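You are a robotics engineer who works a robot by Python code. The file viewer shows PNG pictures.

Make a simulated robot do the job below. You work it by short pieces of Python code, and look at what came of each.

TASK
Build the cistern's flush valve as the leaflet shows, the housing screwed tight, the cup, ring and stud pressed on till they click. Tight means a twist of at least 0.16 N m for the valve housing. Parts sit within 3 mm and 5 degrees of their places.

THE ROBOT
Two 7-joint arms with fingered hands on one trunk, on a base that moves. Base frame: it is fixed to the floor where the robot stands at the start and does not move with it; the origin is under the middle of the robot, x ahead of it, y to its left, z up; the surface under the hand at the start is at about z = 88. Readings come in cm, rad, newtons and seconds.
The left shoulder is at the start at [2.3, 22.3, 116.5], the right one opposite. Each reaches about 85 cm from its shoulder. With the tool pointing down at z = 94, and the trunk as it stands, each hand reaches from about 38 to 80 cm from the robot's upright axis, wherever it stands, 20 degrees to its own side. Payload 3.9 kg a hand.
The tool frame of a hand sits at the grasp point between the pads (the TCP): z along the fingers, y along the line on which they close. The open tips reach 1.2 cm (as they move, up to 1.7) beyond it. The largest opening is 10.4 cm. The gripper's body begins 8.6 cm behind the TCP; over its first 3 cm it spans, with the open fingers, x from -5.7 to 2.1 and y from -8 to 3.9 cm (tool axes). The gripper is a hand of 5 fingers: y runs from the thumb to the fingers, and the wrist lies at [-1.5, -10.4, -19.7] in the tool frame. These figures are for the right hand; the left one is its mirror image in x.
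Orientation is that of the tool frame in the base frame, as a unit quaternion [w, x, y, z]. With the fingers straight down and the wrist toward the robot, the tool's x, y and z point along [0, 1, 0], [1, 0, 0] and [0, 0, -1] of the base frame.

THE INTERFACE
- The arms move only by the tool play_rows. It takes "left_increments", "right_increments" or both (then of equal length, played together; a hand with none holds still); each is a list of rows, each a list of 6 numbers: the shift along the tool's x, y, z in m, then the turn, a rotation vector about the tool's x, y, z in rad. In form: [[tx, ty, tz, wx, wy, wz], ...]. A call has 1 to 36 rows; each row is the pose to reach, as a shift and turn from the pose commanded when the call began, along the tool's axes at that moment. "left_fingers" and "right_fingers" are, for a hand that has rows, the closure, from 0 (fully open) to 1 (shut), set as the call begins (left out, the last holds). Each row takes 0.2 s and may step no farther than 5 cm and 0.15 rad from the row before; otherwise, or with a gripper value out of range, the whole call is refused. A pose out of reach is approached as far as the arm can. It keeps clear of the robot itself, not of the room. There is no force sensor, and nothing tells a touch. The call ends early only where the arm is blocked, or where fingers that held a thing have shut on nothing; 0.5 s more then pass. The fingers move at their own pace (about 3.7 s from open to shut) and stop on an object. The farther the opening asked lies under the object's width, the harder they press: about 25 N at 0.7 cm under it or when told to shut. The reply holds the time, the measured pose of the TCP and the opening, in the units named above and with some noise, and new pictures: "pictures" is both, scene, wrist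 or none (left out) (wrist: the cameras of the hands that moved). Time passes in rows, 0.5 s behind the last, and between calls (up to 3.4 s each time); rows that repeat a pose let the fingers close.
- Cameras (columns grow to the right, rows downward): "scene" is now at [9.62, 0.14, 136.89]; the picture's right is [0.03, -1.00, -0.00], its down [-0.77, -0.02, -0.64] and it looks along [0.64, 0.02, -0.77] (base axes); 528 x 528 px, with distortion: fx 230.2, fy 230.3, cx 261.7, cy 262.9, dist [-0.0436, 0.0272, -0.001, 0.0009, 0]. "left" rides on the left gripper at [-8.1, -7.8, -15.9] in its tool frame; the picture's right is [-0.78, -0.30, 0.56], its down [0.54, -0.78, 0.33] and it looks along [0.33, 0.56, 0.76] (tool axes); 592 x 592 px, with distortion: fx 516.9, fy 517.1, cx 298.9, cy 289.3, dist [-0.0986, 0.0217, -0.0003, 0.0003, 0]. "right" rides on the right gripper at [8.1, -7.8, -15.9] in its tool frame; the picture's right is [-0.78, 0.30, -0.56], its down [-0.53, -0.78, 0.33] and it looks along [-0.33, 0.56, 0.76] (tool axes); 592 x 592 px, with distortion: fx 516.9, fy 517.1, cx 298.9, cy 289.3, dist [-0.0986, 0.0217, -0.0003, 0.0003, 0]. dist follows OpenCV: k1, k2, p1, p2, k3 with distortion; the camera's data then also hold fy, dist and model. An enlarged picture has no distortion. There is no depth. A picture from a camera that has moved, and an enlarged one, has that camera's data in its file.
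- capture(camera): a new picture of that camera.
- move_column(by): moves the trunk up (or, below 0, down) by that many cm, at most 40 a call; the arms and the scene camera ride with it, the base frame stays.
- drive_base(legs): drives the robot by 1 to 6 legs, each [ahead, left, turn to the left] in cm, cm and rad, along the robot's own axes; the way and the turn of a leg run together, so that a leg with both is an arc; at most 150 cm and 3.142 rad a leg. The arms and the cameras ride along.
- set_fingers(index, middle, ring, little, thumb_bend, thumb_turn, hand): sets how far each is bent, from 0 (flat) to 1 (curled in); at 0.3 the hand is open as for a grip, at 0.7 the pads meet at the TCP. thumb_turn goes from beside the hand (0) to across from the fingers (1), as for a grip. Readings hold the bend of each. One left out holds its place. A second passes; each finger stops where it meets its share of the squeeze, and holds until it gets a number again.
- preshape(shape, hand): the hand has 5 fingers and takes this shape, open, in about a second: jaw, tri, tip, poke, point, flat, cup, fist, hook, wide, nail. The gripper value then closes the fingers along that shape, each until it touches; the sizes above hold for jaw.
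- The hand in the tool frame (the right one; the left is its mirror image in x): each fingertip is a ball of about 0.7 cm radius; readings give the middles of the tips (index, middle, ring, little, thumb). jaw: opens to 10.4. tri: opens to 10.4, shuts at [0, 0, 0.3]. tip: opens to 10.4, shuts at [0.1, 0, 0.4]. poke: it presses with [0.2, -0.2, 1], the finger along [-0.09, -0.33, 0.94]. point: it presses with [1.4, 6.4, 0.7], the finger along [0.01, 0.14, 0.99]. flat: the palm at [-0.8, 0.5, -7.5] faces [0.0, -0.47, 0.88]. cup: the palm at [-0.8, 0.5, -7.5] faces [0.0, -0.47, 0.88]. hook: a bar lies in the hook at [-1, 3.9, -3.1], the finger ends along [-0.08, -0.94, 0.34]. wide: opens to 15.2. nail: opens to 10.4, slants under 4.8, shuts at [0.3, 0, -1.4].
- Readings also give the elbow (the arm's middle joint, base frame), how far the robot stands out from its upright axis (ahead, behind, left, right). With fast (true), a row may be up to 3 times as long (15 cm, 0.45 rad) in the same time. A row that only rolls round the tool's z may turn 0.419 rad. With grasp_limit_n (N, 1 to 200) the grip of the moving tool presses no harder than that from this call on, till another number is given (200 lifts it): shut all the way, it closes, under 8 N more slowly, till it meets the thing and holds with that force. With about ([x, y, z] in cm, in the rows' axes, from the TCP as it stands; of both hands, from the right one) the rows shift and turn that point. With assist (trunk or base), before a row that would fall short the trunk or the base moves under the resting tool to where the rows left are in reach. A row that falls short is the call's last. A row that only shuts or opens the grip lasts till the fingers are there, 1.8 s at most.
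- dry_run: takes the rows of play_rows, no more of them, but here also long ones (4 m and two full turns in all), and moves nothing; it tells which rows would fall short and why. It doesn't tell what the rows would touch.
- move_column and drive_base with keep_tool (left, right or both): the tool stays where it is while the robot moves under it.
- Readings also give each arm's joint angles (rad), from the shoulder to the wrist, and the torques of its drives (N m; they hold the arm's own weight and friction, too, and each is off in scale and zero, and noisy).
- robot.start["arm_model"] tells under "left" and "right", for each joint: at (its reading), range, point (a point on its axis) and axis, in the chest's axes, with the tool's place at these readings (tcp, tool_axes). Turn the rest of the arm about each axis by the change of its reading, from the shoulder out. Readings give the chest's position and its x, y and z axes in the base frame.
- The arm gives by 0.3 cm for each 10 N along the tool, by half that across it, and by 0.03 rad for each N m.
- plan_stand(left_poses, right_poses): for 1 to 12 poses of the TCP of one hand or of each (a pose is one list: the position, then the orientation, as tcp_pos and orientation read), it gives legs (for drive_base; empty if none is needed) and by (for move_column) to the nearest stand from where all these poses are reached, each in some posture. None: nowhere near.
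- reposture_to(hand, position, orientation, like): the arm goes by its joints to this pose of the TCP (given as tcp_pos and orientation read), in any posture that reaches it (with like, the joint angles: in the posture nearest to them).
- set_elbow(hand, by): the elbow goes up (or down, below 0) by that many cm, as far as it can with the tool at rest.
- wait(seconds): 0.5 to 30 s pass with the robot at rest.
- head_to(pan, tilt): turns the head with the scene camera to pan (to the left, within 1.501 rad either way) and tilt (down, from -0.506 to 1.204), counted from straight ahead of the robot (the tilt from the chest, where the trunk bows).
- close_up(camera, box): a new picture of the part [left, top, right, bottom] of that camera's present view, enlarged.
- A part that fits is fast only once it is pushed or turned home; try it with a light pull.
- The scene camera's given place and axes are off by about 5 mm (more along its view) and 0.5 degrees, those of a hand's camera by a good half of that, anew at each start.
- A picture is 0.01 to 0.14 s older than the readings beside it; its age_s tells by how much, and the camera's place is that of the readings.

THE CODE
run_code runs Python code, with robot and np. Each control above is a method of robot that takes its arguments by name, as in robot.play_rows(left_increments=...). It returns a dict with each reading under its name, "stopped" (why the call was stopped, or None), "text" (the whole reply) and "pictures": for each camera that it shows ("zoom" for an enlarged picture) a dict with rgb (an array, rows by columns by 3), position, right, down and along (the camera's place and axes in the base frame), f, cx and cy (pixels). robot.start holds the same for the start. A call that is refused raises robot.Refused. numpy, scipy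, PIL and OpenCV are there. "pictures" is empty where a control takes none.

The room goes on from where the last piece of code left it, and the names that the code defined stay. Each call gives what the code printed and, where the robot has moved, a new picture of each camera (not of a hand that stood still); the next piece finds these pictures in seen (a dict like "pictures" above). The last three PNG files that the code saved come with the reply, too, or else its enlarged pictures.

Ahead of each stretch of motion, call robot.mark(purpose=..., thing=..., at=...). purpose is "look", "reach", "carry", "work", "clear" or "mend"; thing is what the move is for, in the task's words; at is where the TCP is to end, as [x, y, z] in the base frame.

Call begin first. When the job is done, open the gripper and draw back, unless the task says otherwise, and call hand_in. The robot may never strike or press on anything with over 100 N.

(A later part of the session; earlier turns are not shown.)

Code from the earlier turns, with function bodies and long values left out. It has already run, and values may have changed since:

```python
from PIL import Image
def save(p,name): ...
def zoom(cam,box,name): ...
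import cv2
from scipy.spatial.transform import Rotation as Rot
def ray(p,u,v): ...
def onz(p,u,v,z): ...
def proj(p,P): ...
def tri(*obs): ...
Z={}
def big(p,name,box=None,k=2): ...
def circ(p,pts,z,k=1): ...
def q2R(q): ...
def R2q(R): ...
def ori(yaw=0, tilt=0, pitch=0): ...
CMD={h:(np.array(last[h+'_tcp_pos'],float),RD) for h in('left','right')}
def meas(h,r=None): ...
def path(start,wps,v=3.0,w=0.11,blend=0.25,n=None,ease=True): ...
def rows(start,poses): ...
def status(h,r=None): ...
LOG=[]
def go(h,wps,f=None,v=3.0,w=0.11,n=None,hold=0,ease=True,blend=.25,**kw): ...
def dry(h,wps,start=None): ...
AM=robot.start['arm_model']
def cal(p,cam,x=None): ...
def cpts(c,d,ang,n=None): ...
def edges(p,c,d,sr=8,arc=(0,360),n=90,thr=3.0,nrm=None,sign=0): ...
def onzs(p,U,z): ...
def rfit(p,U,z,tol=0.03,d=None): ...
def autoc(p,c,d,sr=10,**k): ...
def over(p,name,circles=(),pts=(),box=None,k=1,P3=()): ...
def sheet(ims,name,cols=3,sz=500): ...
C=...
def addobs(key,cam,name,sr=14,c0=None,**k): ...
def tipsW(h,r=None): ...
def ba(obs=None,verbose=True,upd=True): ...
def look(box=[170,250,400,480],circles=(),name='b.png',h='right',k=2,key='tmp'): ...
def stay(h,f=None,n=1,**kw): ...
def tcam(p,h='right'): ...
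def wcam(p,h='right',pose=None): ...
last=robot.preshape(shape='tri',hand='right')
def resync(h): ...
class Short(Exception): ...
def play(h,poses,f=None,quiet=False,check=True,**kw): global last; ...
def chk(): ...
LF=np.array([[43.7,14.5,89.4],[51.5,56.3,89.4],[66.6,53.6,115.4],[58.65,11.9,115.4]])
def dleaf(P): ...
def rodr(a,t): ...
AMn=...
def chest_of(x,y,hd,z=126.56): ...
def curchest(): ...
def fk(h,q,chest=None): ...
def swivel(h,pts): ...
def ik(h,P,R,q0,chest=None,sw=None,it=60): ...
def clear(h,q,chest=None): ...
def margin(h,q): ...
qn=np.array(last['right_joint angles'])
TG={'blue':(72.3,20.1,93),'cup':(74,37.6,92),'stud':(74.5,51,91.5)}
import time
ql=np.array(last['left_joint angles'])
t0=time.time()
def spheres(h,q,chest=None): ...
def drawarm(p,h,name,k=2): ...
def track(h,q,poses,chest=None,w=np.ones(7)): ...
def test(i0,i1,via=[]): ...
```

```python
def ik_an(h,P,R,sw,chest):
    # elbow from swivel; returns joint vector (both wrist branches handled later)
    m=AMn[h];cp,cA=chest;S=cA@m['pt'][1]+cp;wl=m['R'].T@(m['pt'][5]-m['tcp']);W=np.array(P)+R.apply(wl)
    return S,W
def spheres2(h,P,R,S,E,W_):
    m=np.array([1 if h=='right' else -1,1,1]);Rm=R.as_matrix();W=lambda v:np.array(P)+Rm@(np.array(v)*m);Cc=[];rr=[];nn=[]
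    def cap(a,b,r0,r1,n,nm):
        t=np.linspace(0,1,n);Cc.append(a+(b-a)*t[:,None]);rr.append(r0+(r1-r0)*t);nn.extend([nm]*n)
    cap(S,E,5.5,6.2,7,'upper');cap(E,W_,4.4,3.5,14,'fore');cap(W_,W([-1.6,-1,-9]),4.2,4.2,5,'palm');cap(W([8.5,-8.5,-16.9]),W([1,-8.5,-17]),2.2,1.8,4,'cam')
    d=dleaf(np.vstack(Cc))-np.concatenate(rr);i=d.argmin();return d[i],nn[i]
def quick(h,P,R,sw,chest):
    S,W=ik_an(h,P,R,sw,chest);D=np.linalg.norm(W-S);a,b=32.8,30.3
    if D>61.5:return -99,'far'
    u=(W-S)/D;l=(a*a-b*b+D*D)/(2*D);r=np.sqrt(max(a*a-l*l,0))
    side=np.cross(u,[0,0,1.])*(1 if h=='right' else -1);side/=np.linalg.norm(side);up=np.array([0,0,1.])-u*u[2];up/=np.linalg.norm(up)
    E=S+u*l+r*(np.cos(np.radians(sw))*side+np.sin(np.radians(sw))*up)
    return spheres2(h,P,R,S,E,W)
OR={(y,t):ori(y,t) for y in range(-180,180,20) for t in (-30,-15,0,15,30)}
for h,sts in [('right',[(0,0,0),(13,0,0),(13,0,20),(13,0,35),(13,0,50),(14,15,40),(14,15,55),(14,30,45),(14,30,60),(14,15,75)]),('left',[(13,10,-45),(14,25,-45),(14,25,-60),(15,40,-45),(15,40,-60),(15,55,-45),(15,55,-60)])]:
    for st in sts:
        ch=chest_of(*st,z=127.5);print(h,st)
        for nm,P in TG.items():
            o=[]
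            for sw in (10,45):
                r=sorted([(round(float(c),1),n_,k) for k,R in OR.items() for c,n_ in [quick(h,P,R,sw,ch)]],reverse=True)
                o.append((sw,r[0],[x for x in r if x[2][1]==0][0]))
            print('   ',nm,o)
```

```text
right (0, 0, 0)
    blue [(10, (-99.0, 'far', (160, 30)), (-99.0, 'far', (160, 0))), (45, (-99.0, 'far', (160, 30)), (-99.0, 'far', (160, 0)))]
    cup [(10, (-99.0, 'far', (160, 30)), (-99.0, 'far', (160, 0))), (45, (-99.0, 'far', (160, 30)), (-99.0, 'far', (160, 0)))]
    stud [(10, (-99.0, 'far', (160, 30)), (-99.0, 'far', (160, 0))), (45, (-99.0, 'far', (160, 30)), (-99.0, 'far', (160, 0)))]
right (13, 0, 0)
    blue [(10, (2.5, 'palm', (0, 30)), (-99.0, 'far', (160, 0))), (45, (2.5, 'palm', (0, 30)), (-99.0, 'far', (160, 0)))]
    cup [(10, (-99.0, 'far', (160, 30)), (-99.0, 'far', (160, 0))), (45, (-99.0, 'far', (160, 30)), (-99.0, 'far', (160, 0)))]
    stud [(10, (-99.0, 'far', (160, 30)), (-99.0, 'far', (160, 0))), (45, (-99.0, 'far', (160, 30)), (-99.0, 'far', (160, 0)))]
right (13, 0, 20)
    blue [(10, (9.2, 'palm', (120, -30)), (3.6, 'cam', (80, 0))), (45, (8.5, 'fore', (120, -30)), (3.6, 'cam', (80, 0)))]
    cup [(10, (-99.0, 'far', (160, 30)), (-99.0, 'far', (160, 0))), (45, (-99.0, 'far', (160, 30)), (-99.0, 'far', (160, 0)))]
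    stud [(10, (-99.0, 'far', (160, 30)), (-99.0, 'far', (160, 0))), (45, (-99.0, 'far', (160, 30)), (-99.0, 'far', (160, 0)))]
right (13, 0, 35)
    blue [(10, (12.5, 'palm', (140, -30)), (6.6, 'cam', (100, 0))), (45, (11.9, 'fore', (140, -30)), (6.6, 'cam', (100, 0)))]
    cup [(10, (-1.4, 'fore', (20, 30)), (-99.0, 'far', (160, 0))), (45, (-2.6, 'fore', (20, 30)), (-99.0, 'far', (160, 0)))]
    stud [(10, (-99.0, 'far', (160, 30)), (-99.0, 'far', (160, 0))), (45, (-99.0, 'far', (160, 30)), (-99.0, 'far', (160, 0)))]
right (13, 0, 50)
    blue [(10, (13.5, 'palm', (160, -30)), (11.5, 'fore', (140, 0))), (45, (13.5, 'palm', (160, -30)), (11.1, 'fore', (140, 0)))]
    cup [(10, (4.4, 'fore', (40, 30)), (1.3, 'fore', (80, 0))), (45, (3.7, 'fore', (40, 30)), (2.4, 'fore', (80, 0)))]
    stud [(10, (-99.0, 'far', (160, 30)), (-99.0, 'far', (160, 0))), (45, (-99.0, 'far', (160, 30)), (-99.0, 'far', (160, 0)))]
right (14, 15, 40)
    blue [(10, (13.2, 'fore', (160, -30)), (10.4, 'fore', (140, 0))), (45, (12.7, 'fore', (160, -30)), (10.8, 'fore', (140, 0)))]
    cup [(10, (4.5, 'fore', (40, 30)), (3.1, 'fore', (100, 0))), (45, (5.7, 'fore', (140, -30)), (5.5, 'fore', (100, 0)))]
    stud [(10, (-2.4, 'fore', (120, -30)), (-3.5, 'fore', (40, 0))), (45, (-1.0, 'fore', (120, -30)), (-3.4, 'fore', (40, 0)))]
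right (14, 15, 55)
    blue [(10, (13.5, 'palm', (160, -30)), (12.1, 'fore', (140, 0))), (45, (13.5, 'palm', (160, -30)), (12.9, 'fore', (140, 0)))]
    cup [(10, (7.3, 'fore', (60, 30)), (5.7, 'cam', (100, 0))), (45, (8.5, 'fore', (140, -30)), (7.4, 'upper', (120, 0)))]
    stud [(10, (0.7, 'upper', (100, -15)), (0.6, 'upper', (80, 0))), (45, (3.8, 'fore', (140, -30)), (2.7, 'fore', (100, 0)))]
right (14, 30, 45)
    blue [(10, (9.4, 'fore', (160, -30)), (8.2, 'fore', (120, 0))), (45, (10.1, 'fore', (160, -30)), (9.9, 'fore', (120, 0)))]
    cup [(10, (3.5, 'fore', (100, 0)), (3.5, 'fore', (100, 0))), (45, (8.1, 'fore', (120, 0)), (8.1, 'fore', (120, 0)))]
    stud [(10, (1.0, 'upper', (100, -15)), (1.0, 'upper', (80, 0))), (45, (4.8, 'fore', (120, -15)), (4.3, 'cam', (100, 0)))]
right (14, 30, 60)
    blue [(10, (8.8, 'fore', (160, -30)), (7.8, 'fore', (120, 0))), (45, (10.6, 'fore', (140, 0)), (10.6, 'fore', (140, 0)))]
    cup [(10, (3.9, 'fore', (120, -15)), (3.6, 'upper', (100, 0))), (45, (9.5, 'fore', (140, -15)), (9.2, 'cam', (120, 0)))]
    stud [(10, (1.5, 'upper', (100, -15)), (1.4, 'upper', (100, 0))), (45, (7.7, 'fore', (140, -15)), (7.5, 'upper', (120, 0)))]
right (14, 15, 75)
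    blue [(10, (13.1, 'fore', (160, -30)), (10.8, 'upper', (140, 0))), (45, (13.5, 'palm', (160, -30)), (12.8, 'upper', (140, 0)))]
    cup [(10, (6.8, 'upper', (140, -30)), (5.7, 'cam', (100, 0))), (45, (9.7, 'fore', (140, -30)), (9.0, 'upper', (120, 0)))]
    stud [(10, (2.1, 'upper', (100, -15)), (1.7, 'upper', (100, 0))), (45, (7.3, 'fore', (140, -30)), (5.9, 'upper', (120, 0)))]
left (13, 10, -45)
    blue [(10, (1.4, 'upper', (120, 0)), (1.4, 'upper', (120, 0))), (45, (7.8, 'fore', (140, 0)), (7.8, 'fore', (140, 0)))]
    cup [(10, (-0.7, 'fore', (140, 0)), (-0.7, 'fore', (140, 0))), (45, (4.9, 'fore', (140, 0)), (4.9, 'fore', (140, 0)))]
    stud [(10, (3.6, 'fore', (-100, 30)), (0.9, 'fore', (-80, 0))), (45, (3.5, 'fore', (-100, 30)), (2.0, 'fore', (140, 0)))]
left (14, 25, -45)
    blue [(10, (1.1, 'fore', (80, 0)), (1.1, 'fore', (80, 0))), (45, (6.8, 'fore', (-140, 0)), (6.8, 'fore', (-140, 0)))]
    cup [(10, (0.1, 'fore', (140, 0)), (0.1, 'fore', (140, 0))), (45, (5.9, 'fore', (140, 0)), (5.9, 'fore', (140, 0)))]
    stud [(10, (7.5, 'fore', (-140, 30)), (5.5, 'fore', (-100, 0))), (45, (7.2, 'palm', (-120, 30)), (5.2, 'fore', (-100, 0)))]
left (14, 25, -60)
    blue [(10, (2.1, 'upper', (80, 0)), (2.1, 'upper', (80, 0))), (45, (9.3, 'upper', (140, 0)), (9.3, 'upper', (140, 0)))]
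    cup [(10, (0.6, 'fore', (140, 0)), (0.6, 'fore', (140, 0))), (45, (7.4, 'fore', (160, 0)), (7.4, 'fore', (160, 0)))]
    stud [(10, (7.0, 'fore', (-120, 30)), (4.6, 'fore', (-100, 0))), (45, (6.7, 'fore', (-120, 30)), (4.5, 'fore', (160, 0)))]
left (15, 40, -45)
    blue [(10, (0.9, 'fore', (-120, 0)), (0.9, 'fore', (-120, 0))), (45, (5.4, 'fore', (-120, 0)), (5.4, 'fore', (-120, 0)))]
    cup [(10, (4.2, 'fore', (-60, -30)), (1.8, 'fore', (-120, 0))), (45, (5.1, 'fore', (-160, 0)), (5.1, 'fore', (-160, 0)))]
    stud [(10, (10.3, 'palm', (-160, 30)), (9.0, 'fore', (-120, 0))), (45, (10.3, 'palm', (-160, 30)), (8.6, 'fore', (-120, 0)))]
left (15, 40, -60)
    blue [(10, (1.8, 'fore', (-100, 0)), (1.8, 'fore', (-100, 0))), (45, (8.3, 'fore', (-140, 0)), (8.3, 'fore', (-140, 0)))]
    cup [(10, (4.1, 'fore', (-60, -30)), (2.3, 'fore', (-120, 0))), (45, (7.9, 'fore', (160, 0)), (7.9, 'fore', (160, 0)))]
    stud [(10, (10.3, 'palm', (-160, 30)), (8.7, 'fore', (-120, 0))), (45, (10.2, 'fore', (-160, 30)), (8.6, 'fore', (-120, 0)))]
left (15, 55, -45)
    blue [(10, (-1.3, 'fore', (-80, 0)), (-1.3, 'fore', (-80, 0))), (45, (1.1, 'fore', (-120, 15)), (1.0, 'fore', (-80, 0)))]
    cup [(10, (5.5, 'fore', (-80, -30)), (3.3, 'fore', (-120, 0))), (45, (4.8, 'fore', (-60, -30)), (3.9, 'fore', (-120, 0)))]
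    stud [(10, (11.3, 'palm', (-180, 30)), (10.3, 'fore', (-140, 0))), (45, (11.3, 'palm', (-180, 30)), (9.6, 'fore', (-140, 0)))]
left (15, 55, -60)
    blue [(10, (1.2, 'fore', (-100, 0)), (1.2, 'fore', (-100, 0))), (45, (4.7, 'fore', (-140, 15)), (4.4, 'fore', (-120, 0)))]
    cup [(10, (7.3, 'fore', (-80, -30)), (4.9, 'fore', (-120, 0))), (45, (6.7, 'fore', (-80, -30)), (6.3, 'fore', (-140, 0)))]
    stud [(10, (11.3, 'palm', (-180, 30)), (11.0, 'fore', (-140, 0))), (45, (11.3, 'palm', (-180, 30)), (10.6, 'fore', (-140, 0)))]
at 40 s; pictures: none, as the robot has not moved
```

```python
def flip(q):
    q=np.array(q,float);w=lambda a:(a+np.pi)%(2*np.pi)-np.pi;q[4]=w(q[4]+np.pi);q[5]=-q[5];q[6]=w(q[6]+np.pi);return q
print(fk('right',qn)[0],fk('right',flip(qn))[0],flip(qn))
def sim(h,q,start,wps,chest=None,show=True):
    cur=start;q=np.array(q,float)
    for wp in wps:
        tr=track(h,q,path(cur,[wp],v=1.5,w=.06,ease=False),chest);q=tr[-1][0];cur=(np.array(wp[0],float),wp[1])
        if show:print('  ',np.array(wp[0]),'q',np.round(q,2),'sw',round(swivel(h,fk(h,q,chest)[2])),'err',round(max(e for _,e in tr),3),'minclear',min(clear(h,x,chest) for x,_ in tr),'margin',min(margin(h,x) for x,_ in tr))
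    return q
for st in [(13,0,15),(13,0,25),(13,6,15)]:
  ch=chest_of(*st)
  for br in (0,1):
    print(st,br)
    s0=(np.array([64,-4,116.]),ori(20))
    q,e=ik('right',*s0,flip(qn) if br else qn,ch,10)
    sim('right',q,s0,[((74,13,112),ori(40,35)),((73,19,100),ori(40,35)),((72.3,20.1,93),ori(40,35)),((73,19,100),ori(40,35)),((70,4,114),ori(40,35)),((60.4,-4.2,113),ori(40,35)),((60.4,-4.2,96.8),ori(40,35)),((62,-10,110),ori(40,35)),((46,-10.3,104),ori(50)),((46,-10.3,99),ori(50)),((46,-10.3,118),ori(50)),((60.4,-4.2,119),ori(50)),((60.4,-4.2,103),ori(50)),((60.4,-4.2,103),ori(100 if br else 60)),((60.4,-4.2,103),ori(150 if br else 60)),((60.4,-4.2,103),ori(0)),((60.4,-4.2,103),ori(-40))],ch)
```

```text
1.16  0.53 -3.  ] sw 1 err 0.019 minclear (6.6, 'cam') margin (0.0, 7)
   [ 73  19 100] q [ 1.39  0.55 -1.61  1.11 -1.19  0.6  -2.9 ] sw 2 err 0.0 minclear (6.6, 'cam') margin (0.01, 7)
   [ 70   4 114] q [ 1.64  1.03 -1.58  1.57 -1.15  0.83 -2.8 ] sw -1 err 0.0 minclear (8.0, 'cam') margin (0.13, 7)
   [ 60.4  -4.2 113. ] q [ 1.65  1.41 -1.6   2.01 -1.21  0.8  -2.73] sw -1 err 0.0 minclear (11.6, 'fing') margin (0.22, 7)
   [60.4 -4.2 96.8] q [ 1.31  1.33 -1.75  1.9  -1.2   0.41 -3.  ] sw 13 err 0.011 minclear (12.4, 'fing') margin (0.0, 7)
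   [ 62 -10 110] q [ 1.44  1.52 -1.48  1.92 -1.06  0.82 -3.  ] sw 1 err 0.012 minclear (17.8, 'fing') margin (0.0, 7)
   [ 46.  -10.3 104. ] q [ 1.37  1.69 -1.55  2.51 -2.16  0.97 -2.38] sw 6 err 0.26 minclear (17.1, 'fing') margin (0.0, 4)
   [ 46.  -10.3  99. ] q [ 1.25  1.62 -1.71  2.51 -2.49  0.88 -2.25] sw 12 err 0.25 minclear (22.5, 'fing') margin (0.0, 4)
   [ 46.  -10.3 118. ] q [ 1.74  1.55 -1.12  2.51 -1.43  1.36 -2.45] sw -16 err 0.266 minclear (18.3, 'fing') margin (0.0, 4)
   [ 60.4  -4.2 119. ] q [ 1.65  1.2  -1.23  2.12 -1.64  1.34 -2.63] sw -12 err 0.058 minclear (11.5, 'fing') margin (0.0, 4)
   [ 60.4  -4.2 103. ] q [ 1.32  1.26 -1.43  2.19 -2.03  0.98 -2.54] sw -1 err 0.0 minclear (11.0, 'fing') margin (0.31, 4)
   [ 60.4  -4.2 103. ] q [ 1.33  1.28 -1.44  2.14 -1.87  0.91 -2.82] sw 0 err 0.0 minclear (12.5, 'fing') margin (0.18, 7)
   [ 60.4  -4.2 103. ] q [ 1.33  1.28 -1.44  2.14 -1.87  0.91 -2.82] sw 0 err 0.0 minclear (12.5, 'fing') margin (0.18, 7)
   [ 60.4  -4.2 103. ] q [ 1.31  1.02 -1.42  2.27 -2.37  1.66 -1.5 ] sw -5 err 0.0 minclear (8.7, 'cam') margin (0.23, 4)
   [ 60.4  -4.2 103. ] q [ 1.46  0.78 -1.58  2.09 -2.12  2.01 -0.8 ] sw -1 err 0.012 minclear (3.7, 'cam') margin (0.0, 6)
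(13, 0, 25) 1
   [ 74  13 112] q [ 1.65  0.73 -1.69  1.26  2.08 -0.75  0.28] sw 5 err 0.0 minclear (9.7, 'thumb') margin (0.44, 4)
   [ 73  19 100] q [ 1.44  0.55 -1.71  1.11  2.05 -0.56  0.21] sw 7 err 0.0 minclear (7.7, 'cam') margin (0.79, 5)
   [72.3 20.1 93. ] q [ 1.29  0.47 -1.67  0.99  2.08 -0.5   0.08] sw 5 err 0.0 minclear (6.6, 'cam') margin (0.79, 5)
   [ 73  19 100] q [ 1.44  0.55 -1.71  1.11  2.05 -0.56  0.21] sw 7 err 0.0 minclear (6.6, 'cam') margin (0.79, 5)
   [ 70   4 114] q [ 1.73  1.03 -1.71  1.57  2.06 -0.79  0.31] sw 3 err 0.0 minclear (8.0, 'cam') margin (0.8, 5)
   [ 60.4  -4.2 113. ] q [ 1.78  1.41 -1.75  2.01  1.96 -0.78  0.4 ] sw 1 err 0.0 minclear (11.6, 'fing') margin (0.5, 4)
   [60.4 -4.2 96.8] q [ 1.45  1.32 -1.91  1.9   2.   -0.38  0.09] sw 16 err 0.0 minclear (12.4, 'fing') margin (0.5, 4)
   [ 62 -10 110] q [ 1.69  1.52 -1.74  1.92  2.1  -0.81  0.12] sw 2 err 0.0 minclear (17.7, 'fing') margin (0.57, 4)
   [ 46.  -10.3 104. ] q [ 1.62  1.7  -1.8   2.51  0.99 -0.99  0.74] sw 4 err 0.255 minclear (17.1, 'fing') margin (0.0, 4)
   [ 46.  -10.3  99. ] q [ 1.5   1.63 -1.96  2.51  0.66 -0.89  0.88] sw 12 err 0.246 minclear (22.5, 'fing') margin (0.0, 4)
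   [ 46.  -10.3 118. ] q [ 1.99  1.55 -1.37  2.51  1.71 -1.36  0.69] sw -16 err 0.262 minclear (18.3, 'fing') margin (0.0, 4)
   [ 60.4  -4.2 119. ] q [ 1.86  1.22 -1.48  2.12  1.54 -1.26  0.51] sw -7 err 0.059 minclear (11.5, 'fing') margin (0.0, 4)
   [ 60.4  -4.2 103. ] q [ 1.55  1.27 -1.69  2.19  1.11 -0.91  0.64] sw 4 err 0.0 minclear (11.0, 'fing') margin (0.31, 4)
   [ 60.4  -4.2 103. ] q [ 1.52  1.19 -1.64  1.86  1.97 -0.97 -0.79] sw 3 err 0.0 minclear (11.9, 'fing') margin (0.34, 4)
   [ 60.4  -4.2 103. ] q [ 1.5   0.93 -1.59  1.52  2.18 -1.52 -1.63] sw 1 err 0.0 minclear (10.0, 'fing') margin (0.49, 6)
   [ 60.4  -4.2 103. ] q [ 1.53  1.02 -1.68  2.27  0.83 -1.57  1.73] sw 3 err 0.0 minclear (8.7, 'cam') margin (0.23, 4)
   [ 60.4  -4.2 103. ] q [ 1.49  0.78 -1.61  2.09  1.03 -2.    2.35] sw 0 err 0.0 minclear (3.7, 'cam') margin (0.01, 6)
(13, 6, 15) 0
   [ 74  13 112] q [ 1.57  0.59 -1.55  1.12 -1.04  0.89 -3.  ] sw -1 err 0.02 minclear (9.7, 'thumb') margin (0.0, 7)
   [ 73  19 100] q [ 1.25  0.41 -1.31  1.   -1.33  0.81 -3.  ] sw -14 err 0.033 minclear (8.1, 'cam') margin (0.0, 7)
   [72.3 20.1 93. ] q [ 1.06  0.3  -1.09  0.87 -1.51  0.83 -3.  ] sw -28 err 0.117 minclear (7.4, 'cam') margin (0.0, 7)
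   [ 73  19 100] q [ 1.14  0.37 -1.05  1.   -1.56  0.93 -3.  ] sw -28 err 0.092 minclear (7.3, 'cam') margin (0.0, 7)
   [ 70   4 114] q [ 1.23  0.8  -0.93  1.42 -1.4   1.19 -2.89] sw -26 err 0.0 minclear (8.0, 'cam') margin (0.0, 7)
   [ 60.4  -4.2 113. ] q [ 1.02  1.2  -0.84  1.85 -1.26  1.09 -2.86] sw -16 err 0.0 minclear (11.6, 'fing') margin (0.13, 7)
   [60.4 -4.2 96.8] q [ 0.55  1.07 -0.69  1.74 -1.41  0.9  -3.  ] sw -15 err 0.079 minclear (12.4, 'fing') margin (0.0, 7)
   [ 62 -10 110] q [ 0.57  1.05 -0.25  1.73 -1.38  1.35 -3.  ] sw -33 err 0.07 minclear (17.8, 'fing') margin (0.0, 7)
   [ 46.  -10.3 104. ] q [-0.34  1.26  0.32  2.51 -1.93  1.18 -2.85] sw -15 err 0.067 minclear (17.1, 'fing') margin (0.0, 4)
   [ 46.  -10.3  99. ] q [-0.4   1.19  0.17  2.51 -2.12  1.09 -2.89] sw -13 err 0.06 minclear (18.5, 'fing') margin (0.0, 4)
   [ 46.  -10.3 118. ] q [-0.05  1.59  0.58  2.5  -1.37  1.26 -2.75] sw -12 err 0.076 minclear (18.3, 'fing') margin (0.0, 4)
   [ 60.4  -4.2 119. ] q [-0.52  2.17  0.66  2.01 -1.19  0.77 -2.96] sw 23 err 0.0 minclear (11.5, 'fing') margin (0.04, 7)
   [ 60.4  -4.2 103. ] q [-0.83  2.22  0.48  2.08 -1.8   0.38 -2.54] sw 35 err 0.0 minclear (11.0, 'fing') margin (0.06, 7)
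   [ 60.4  -4.2 103. ] q [-0.91  2.15  0.6   2.02 -1.45  0.43 -3.  ] sw 29 err 0.061 minclear (12.6, 'fing') margin (0.0, 7)
   [ 60.4  -4.2 103. ] q [-0.95  2.12  0.65  2.02 -1.48  0.46 -3.  ] sw 27 err 0.053 minclear (12.6, 'fing') margin (0.0, 7)
   [ 60.4  -4.2 103. ] q [-1.08  2.29  0.83  2.21 -2.23  1.15 -1.34] sw 26 err 0.0 minclear (8.7, 'cam') margin (0.08, 1)
   [ 60.4  -4.2 103. ] q [-1.15  2.52  0.93  2.06 -1.92  1.53 -0.75] sw 29 err 0.001 minclear (3.8, 'cam') margin (0.0, 1)
(13, 6, 15) 1
   [ 74  13 112] q [ 1.6   0.59 -1.6   1.12  2.15 -0.87  0.1 ] sw 2 err 0.0 minclear (9.7, 'thumb') margin (0.53, 4)
   [ 73  19 100] q [ 1.4   0.42 -1.63  1.    2.12 -0.68  0.02] sw 2 err 0.0 minclear (7.7, 'cam') margin (0.72, 5)
   [72.3 20.1 93. ] q [ 1.26  0.35 -1.59  0.88  2.14 -0.63 -0.11] sw 0 err 0.0 minclear (6.6, 'cam') margin (0.73, 5)
   [ 73  19 100] q [ 1.4   0.42 -1.63  1.    2.12 -0.68  0.02] sw 2 err 0.0 minclear (6.6, 'cam') margin (0.73, 5)
   [ 70   4 114] q [ 1.65  0.89 -1.61  1.42  2.15 -0.9   0.12] sw 1 err 0.0 minclear (8.0, 'cam') margin (0.71, 5)
   [ 60.4  -4.2 113. ] q [ 1.66  1.28 -1.63  1.85  2.11 -0.87  0.17] sw 0 err 0.0 minclear (11.6, 'fing') margin (0.66, 4)
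   [60.4 -4.2 96.8] q [ 1.32  1.2  -1.72  1.75  2.18 -0.56 -0.17] sw 11 err 0.0 minclear (12.4, 'fing') margin (0.66, 4)
   [ 62 -10 110] q [ 1.56  1.35 -1.61  1.73  2.22 -0.92 -0.08] sw 2 err 0.0 minclear (17.7, 'fing') margin (0.64, 5)
   [ 46.  -10.3 104. ] q [ 1.55  1.65 -1.7   2.51  1.19 -0.89  0.43] sw 4 err 0.082 minclear (17.1, 'fing') margin (0.0, 4)
   [ 46.  -10.3  99. ] q [ 1.44  1.61 -1.83  2.51  0.93 -0.76  0.52] sw 10 err 0.074 minclear (18.6, 'fing') margin (0.0, 4)
   [ 46.  -10.3 118. ] q [ 1.87  1.56 -1.34  2.5   1.77 -1.28  0.39] sw -13 err 0.09 minclear (18.3, 'fing') margin (0.0, 4)
   [ 60.4  -4.2 119. ] q [ 1.79  1.15 -1.43  2.01  1.62 -1.22  0.3 ] sw -7 err 0.0 minclear (11.5, 'fing') margin (0.05, 4)
   [ 60.4  -4.2 103. ] q [ 1.49  1.19 -1.61  2.08  1.27 -0.87  0.37] sw 2 err 0.0 minclear (11.0, 'fing') margin (0.42, 4)
   [ 60.4  -4.2 103. ] q [ 1.44  1.06 -1.52  1.72  2.02 -1.1  -0.96] sw 0 err 0.0 minclear (11.9, 'fing') margin (0.45, 4)
   [ 60.4  -4.2 103. ] q [ 1.45  0.79 -1.51  1.39  2.13 -1.66 -1.74] sw -2 err 0.0 minclear (10.0, 'fing') margin (0.35, 6)
   [ 60.4  -4.2 103. ] q [ 1.48  1.   -1.61  2.21  0.82 -1.46  1.53] sw 1 err 0.0 minclear (8.7, 'cam') margin (0.3, 4)
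   [ 60.4  -4.2 103. ] q [ 1.44  0.76 -1.56  2.06  0.94 -1.95  2.17] sw -2 err 0.0 minclear (3.7, 'cam') margin (0.06, 6)
at 40 s; pictures: none, as the robot has not moved
```

```python
robot.mark(purpose='clear',thing='stem',at=[59,-9,121])
stay('right',0.55,1)
go('right',[((60.47,-4.15,112),ori(12)),((59,-9,121),ori(15,15))],f=0.3,blend=.4)
q0=np.array(last['right_joint angles']);tgt=(np.array([56,-15,123.]),ori(25,35))
q1,e=ik('right',*tgt,flip(q0),None,10);print(q1,e)
for t in np.linspace(0,1,9):
    q=q0+(q1-q0)*t;print(fk('right',q)[0],clear('right',q))
ps=look(box=[236,195,324,283],circles=[(np.r_[C['boss'][0][:2],107.8],1.6),C['boss']],h='scene',name='a.png',key='sm2s');print(autoc(ps,np.r_[C['boss'][0][:2],107.8],1.6,3,sign=1)[:2])
```

```text
right t 41.2 stop None pos [ 60.51  -4.17 106.  ] err [ 0.04 -0.04 -0.1 ] rot err(deg,base) [-0.162  0.243  0.176] w 4.66
   q [1.705, 0.356, -1.813, 1.389, -1.979, 0.984, -2.135] tau [18.74, -0.89, 8.0, 0.06, -0.73, -0.46, 0.11] elbow [32.11, -31.96, 130.07] chest [-2.72, -0.02, 126.57]
   tips [[0.96, 2.99, 0.36], [-0.93, 2.99, 0.38], [-2.48, -0.67, -5.6], [-3.62, -0.82, -6.34], [0.07, -3.24, 0.29]] bend [0.52, 0.52, 0.95, 0.97, 0.51, 1.0]
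right t 43.1 stop None pos [ 59.04  -9.01 120.88] err [ 0.04 -0.01 -0.12] rot err(deg,base) [ 0.103 -0.167  0.057] w 7.21
   q [1.826, 0.576, -1.566, 1.379, -1.553, 1.077, -2.468] tau [17.51, -1.24, 8.39, 0.55, -0.47, -0.93, 0.1] elbow [28.63, -38.72, 134.04] chest [-2.69, 0.04, 126.6]
   tips [[0.88, 4.34, 0.41], [-0.92, 4.3, 0.44], [-2.52, -0.75, -5.46], [-3.67, -0.86, -6.2], [-0.07, -4.38, 0.27]] bend [0.42, 0.42, 0.95, 0.96, 0.43, 0.99]
[ 1.967  0.764 -1.861  1.294  2.389 -0.947  0.109] 1.2437712619591442e-05
[ 58.932  -8.97  120.951] (19.0, 'fing')
[ 56.512  -1.522 127.315] (15.7, 'fing')
[ 58.131   0.145 136.762] (18.1, 'fing')
[ 63.57   -4.301 143.648] (24.4, 'fing')
[ 69.802 -12.112 143.94 ] (31.0, 'fing')
[ 73.027 -18.985 137.686] (33.0, 'fing')
[ 71.075 -21.59  128.848] (33.0, 'fing')
[ 64.524 -19.446 122.754] (28.9, 'fing')
[ 56. -15. 123.] (24.1, 'fing')
(array([ 60.617,  -4.312, 107.8  ]), np.float64(1.6383282297488473))
at 43 s; pictures: scene, right, a.png
```

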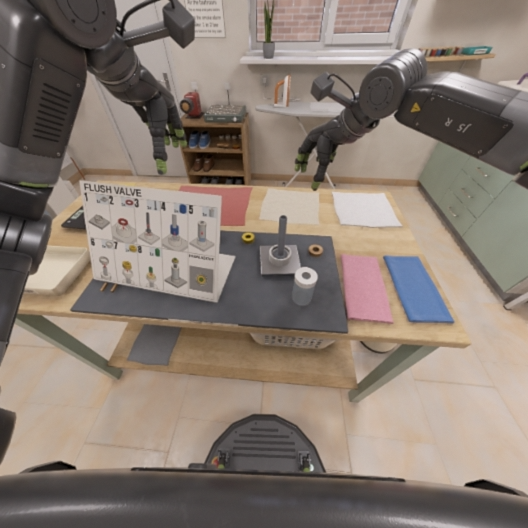

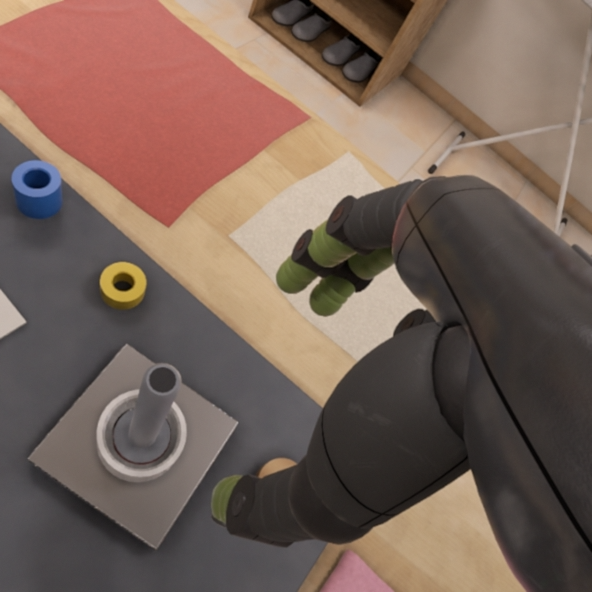

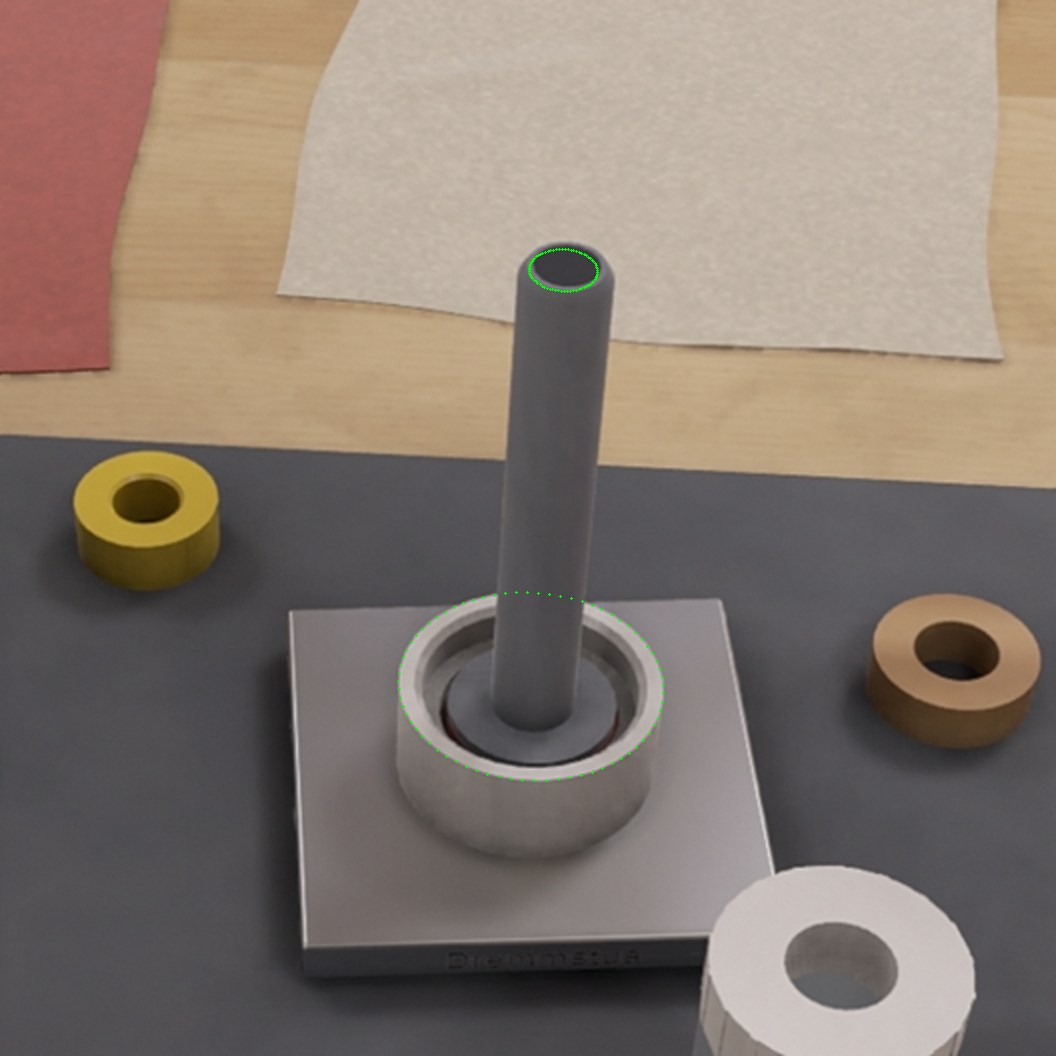

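```python
def snap(key,cam,box):
    Z[key]=robot.close_up(camera=cam,box=[int(b) for b in box])['pictures']['zoom'];return cal(Z[key],cam)
snap('ra','right',[85,355,215,485]);snap('rb','right',[0,140,100,240]);snap('rc','right',[73,235,173,335])
C['stop2']=(np.array([60.5,-4.28,107.85]),1.596);C['blue']=(np.array([72.3,20.1,94.2]),4.49)
ims=[]
addobs('ra','right','stop2',20,sign=1);addobs('ra','right','boss',10);addobs('rb','right','blue',20);addobs('rc','right','yel',15);addobs('lblue','left','blue',15);addobs('sm2s','scene','stop2',3,sign=1);addobs('sm2s','scene','boss',3)
sheet(ims,'a.png',4,450);ba()
robot.mark(purpose='reach',thing='blue float',at=[72.3,20.1,93])
try:
    last=robot.reposture_to(hand='right',position=[56,-15,123.],orientation=R2q(ori(25,35)),like=[float(x) for x in q1]);CMD['right']=tgt;status('right');print(last['text'][-500:])
except robot.Refused as e:print('refused',e)
```

```text
ra stop2 [ 60.631  -4.289 107.85 ] 1.594 90
ra boss [60.66  -4.226 94.045] 7.199 81
rb blue [72.625 19.77  94.2  ] 4.495 90
rc yel [71.281  7.102 91.168] 4.405 90
lblue blue [72.331 20.116 94.2  ] 4.498 67
sm2s stop2 [ 60.554  -4.286 107.85 ] 1.644 74
sm2s boss [60.421 -4.205 94.045] 7.183 80
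scene [-0.005  0.024  0.197 -0.366 -0.135  0.277] +- [0.122 0.094 0.072 0.089 0.108 0.076]
left [-0.147 -0.271 -0.039 -0.022 -0.088 -0.196] +- [0.094 0.09  0.156 0.145 0.145 0.121]
right [ 0.358  0.203  0.429 -0.252  0.249  0.22 ] +- [0.053 0.053 0.093 0.089 0.075 0.081]
blue [72.987 20.369 93.069  4.593] +- [0.117 0.085 0.159 0.02 ]
boss [60.469 -4.246 93.973  7.194] +- [0.083 0.048 0.107 0.014]
flange [ 65.135 -16.916  91.253   4.583] +- [0.099 0.06  0.112 0.014]
hhole [ 46.106 -10.35   99.744   2.479] +- [0.095 0.049 0.122 0.014]
stop [ 65.139 -16.918 105.882   1.594] +- [0.097 0.058 0.092 0.01 ]
stop2 [ 60.46   -4.321 107.906   1.597] +- [0.077 0.048 0.088 0.013]
wash [ 42.159 -18.367  89.614   4.722] +- [0.077 0.066 0.142 0.021]
yel [71.087  7.063 91.072  4.4  ] +- [0.1   0.063 0.123 0.012]
cost 30.03712512899552 576 worst pose []
right t 49.2 stop None pos [ 55.84 -14.99 122.87] err [-0.16  0.01 -0.13] rot err(deg,base) [-0.044  0.222  0.09 ] w 7.18
   q [1.946, 0.77, -1.822, 1.302, 2.356, -0.96, 0.131] tau [17.33, -3.76, 8.08, -0.13, 0.12, 0.78, 0.07] elbow [24.39, -43.56, 135.41] chest [-2.62, -0.08, 126.73]
   tips [[0.88, 4.34, 0.41], [-0.86, 4.4, 0.39], [-2.52, -0.75, -5.46], [-3.67, -0.86, -6.2], [0.07, -4.5, 0.31]] bend [0.42, 0.42, 0.95, 0.96, 0.43, 0.99]
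, -0.75, -5.46], [-3.67, -0.86, -6.2], [0.07, -4.5, 0.31]]
right_joint angles: [1.946, 0.77, -1.822, 1.302, 2.356, -0.96, 0.131]
right_joint torques: [17.33, -3.76, 8.08, -0.13, 0.12, 0.78, 0.07]
right_elbow: [24.39, -43.56, 135.41]
trunk travel left (down, up): [-38.1, 1.1]
robot x, y, heading: [0.03, -0.42, 0.002]
stands out: [63.9, 30.9, 45.2, 50.9]
chest position: [-2.62, -0.08, 126.73]
chest axes: [[1.0, 0.0, -0.003], [0.0, 1.0, 0.0004], [0.003, -0.0004, 1.0]]
head pan, tilt: [0.026, 0.829]
at 49 s; pictures: scene, right, a.png
```

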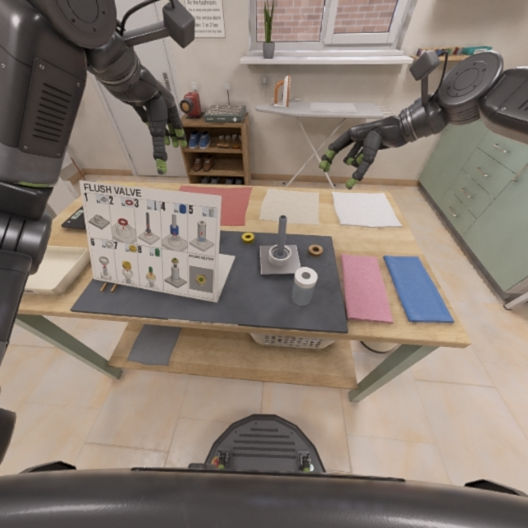

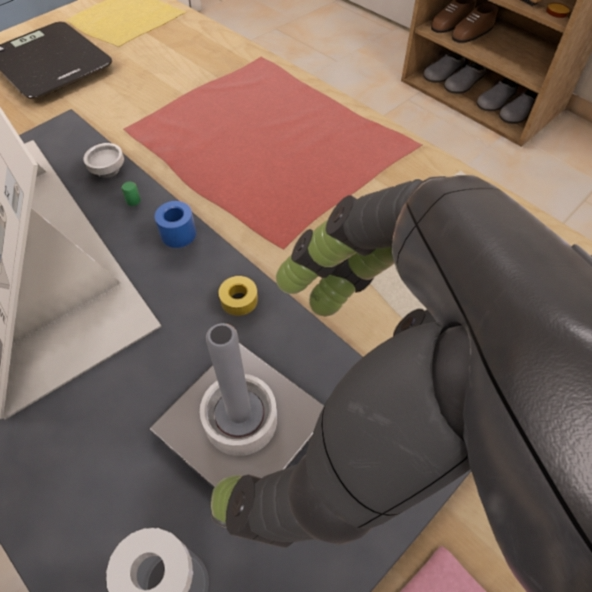

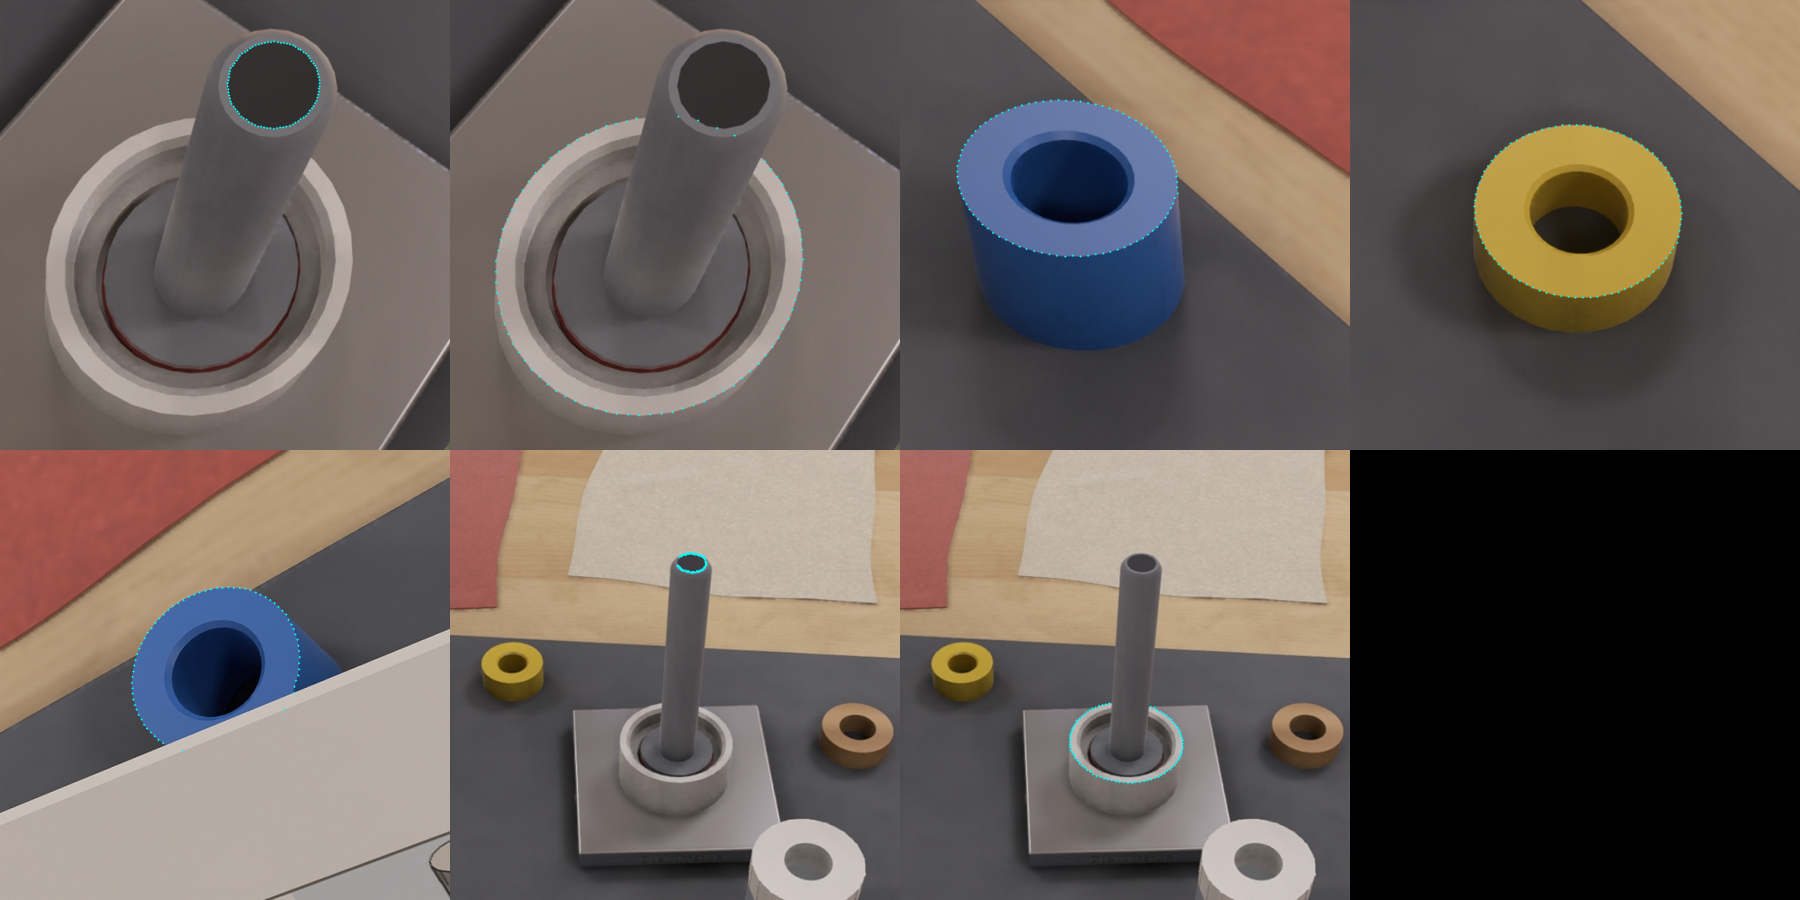

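```python
R5=seen['right']
snap('d1','right',[65,120,165,220]);snap('d2','right',[125,175,225,275]);snap('d3','right',[188,260,288,360]);snap('d4','right',[188,365,288,465]);snap('d5','right',[100,492,200,592])
p=cal(R5,'right')
C['cup']=(np.array([74.3,37.8,92.0]),5.54);C['stud']=(onz(p,129.5,186.5,92.2),1.6)
print(onz(p,104,156,92),C['stud'],onz(p,133,203,89.25))
ims=[]
addobs('d1','right','cup',20);addobs('lcup','left','cup',10);addobs('d2','right','blue',15);addobs('d3','right','yel',15);addobs('d3','right','stop2',15,sign=1);addobs('d4','right','boss',12);addobs('d5','right','hhole',15)
sheet(ims,'a.png',4,450);ba();big(Z['d1'],'b.png')
```

```text
[74.066 37.117 92.   ] (array([72.653, 29.102, 92.2  ]), 1.6) [72.387 29.169 89.25 ]
d1 cup [74.024 37.388 92.   ] 5.374 89
lcup cup [74.103 37.698 92.   ] 5.427 32
d2 blue [72.923 20.084 93.069] 4.576 90
d3 yel [71.058  6.845 91.072] 4.384 90
d3 stop2 [ 60.43   -4.492 107.906] 1.585 90
d4 boss [60.468 -4.411 93.973] 7.165 79
d5 hhole [ 46.176 -10.52   99.744] 2.49 90
scene [-0.003  0.057  0.243 -0.343 -0.145  0.27 ] +- [0.099 0.089 0.068 0.084 0.093 0.071]
left [-0.155 -0.28  -0.025 -0.054 -0.081 -0.226] +- [0.092 0.088 0.135 0.135 0.14  0.101]
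right [ 0.347  0.21   0.454 -0.208  0.215  0.236] +- [0.051 0.05  0.067 0.076 0.068 0.072]
blue [72.998 20.394 93.024  4.595] +- [0.085 0.077 0.117 0.014]
boss [60.475 -4.23  93.953  7.188] +- [0.063 0.045 0.079 0.011]
cup [74.116 37.801 91.965  5.41 ] +- [0.112 0.155 0.17  0.024]
flange [ 65.144 -16.892  91.234   4.583] +- [0.088 0.054 0.094 0.014]
hhole [ 46.159 -10.347  99.669   2.49 ] +- [0.057 0.041 0.072 0.009]
stop [ 65.149 -16.898 105.855   1.595] +- [0.086 0.051 0.076 0.01 ]
stop2 [ 60.461  -4.318 107.868   1.594] +- [0.058 0.045 0.065 0.009]
wash [ 42.172 -18.352  89.595   4.719] +- [0.065 0.056 0.117 0.02 ]
yel [71.096  7.078 91.047  4.4  ] +- [0.075 0.06  0.094 0.01 ]
cost 35.32669525291023 677 worst pose []
at 49 s; pictures: a.png, b.png
```

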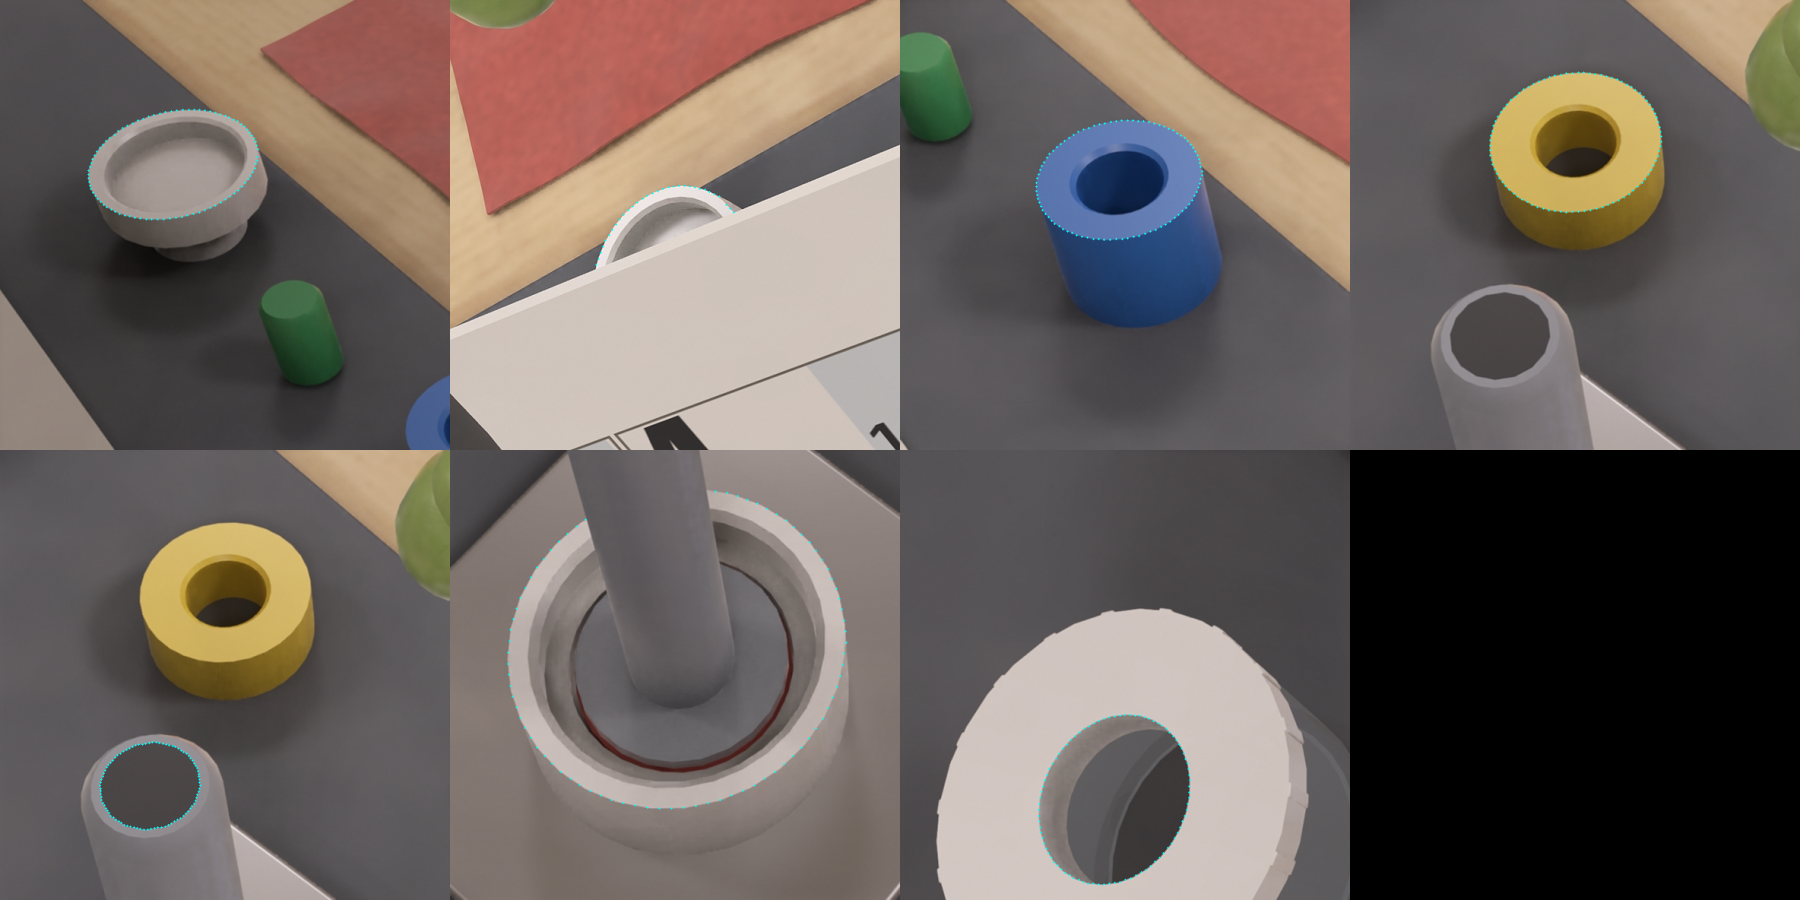

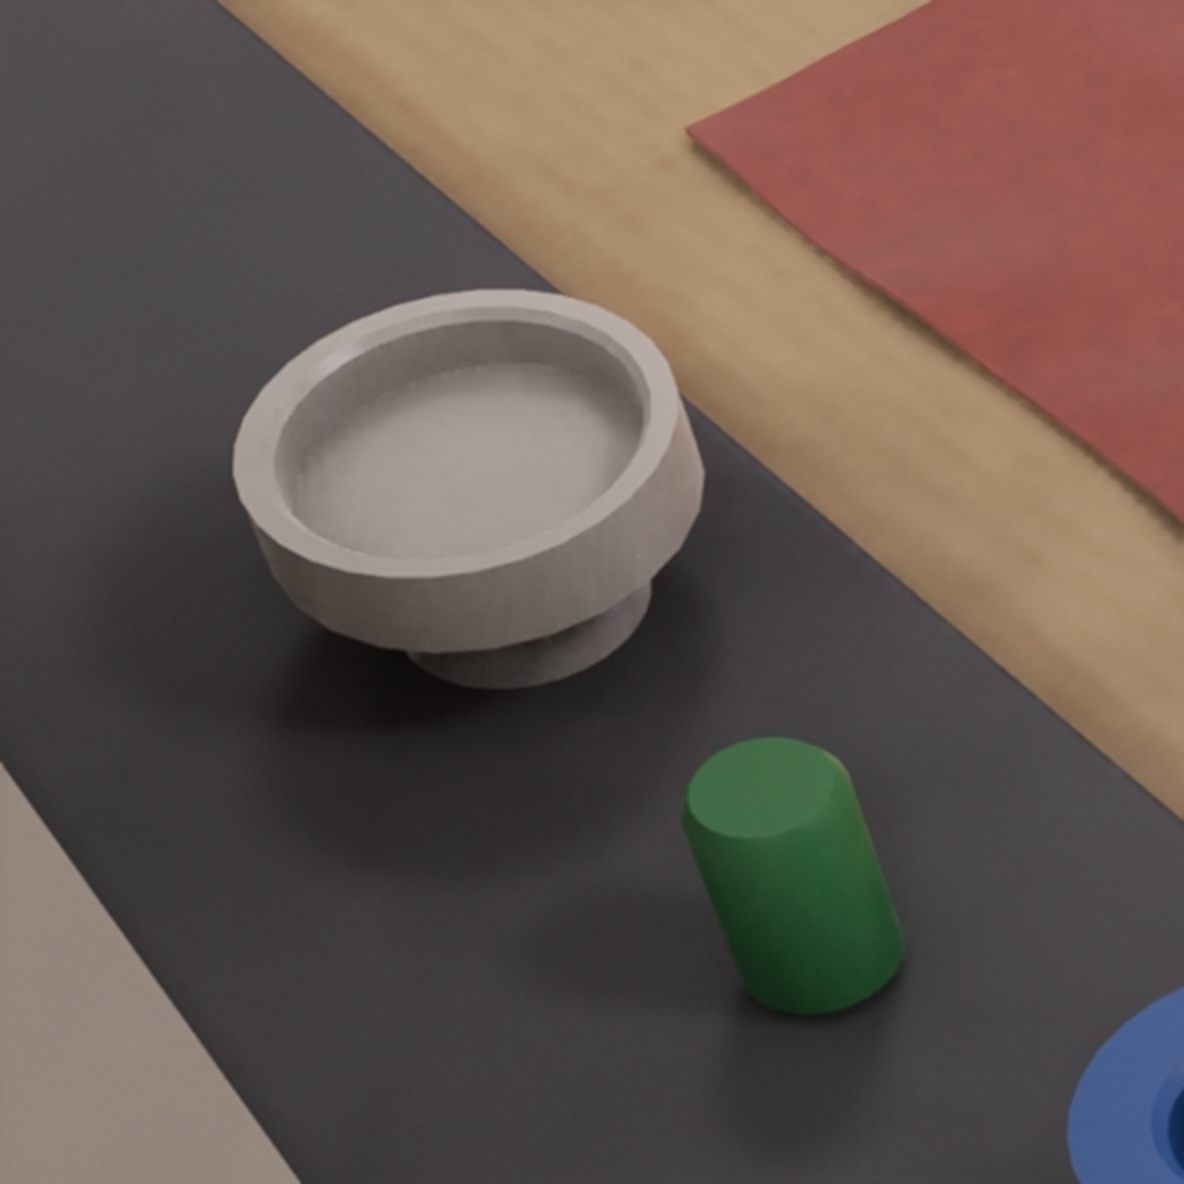

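```python
def leg_to(x,y,hd):
    x0,y0,h0=last['robot x, y, heading'];th=np.radians(hd)-h0;d=np.array([x-x0,y-y0]);a=-(h0+th/2)
    v=np.array([[np.cos(a),-np.sin(a)],[np.sin(a),np.cos(a)]])@d/np.sinc(th/2/np.pi);return [float(v[0]),float(v[1]),float(th)]
def drive(x,y,hd,**kw):
    global last
    b0=np.array(last['robot x, y, heading']);lg=leg_to(x,y,hd);last=robot.drive_base(legs=[lg],**kw);b1=np.array(last['robot x, y, heading'])
    Rz=Rot.from_euler('z',b1[2]-b0[2])
    for h in CMD:
        if kw.get('keep_tool') in (h,'both'):continue
        CMD[h]=(Rz.apply(CMD[h][0]-np.r_[b0[:2],0])+np.r_[b1[:2],0],Rz*CMD[h][1])
    print('leg',lg,'now',b1,np.degrees(b1[2]),last['stopped']);status('right')
    t=last['text'];print(t[t.find('right_elbow'):])
drive(12.5,6,15)
```

```text
leg [13.243239227783913, 4.737522933296638, 0.2597993877991494] now [12.36   6.22   0.255] 14.610423775835992 None
right t 51.3 stop None pos [ 70.45   6.19 123.05] err [0.252 0.076 0.05 ] rot err(deg,base) [-0.109  0.122  0.435] w 7.18
   q [1.948, 0.77, -1.822, 1.304, 2.356, -0.96, 0.131] tau [17.29, -3.14, 8.18, -0.01, 0.11, 0.81, 0.12] elbow [46.98, -29.65, 135.23] chest [9.92, 5.68, 126.66]
   tips [[0.88, 4.34, 0.41], [-0.86, 4.4, 0.39], [-2.52, -0.75, -5.46], [-3.67, -0.86, -6.2], [0.07, -4.5, 0.31]] bend [0.42, 0.42, 0.95, 0.96, 0.43, 0.99]
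right_elbow: [46.98, -29.65, 135.23]
trunk travel left (down, up): [-38.1, 1.1]
robot x, y, heading: [12.36, 6.22, 0.255]
stands out: [63.9, 30.8, 45.3, 50.9]
chest position: [9.92, 5.68, 126.66]
chest axes: [[0.9672, 0.2542, -0.0035], [-0.2542, 0.9672, 0.0001], [0.0034, 0.0008, 1.0]]
head pan, tilt: [0.026, 0.829]
at 51 s; pictures: scene, right, left
```

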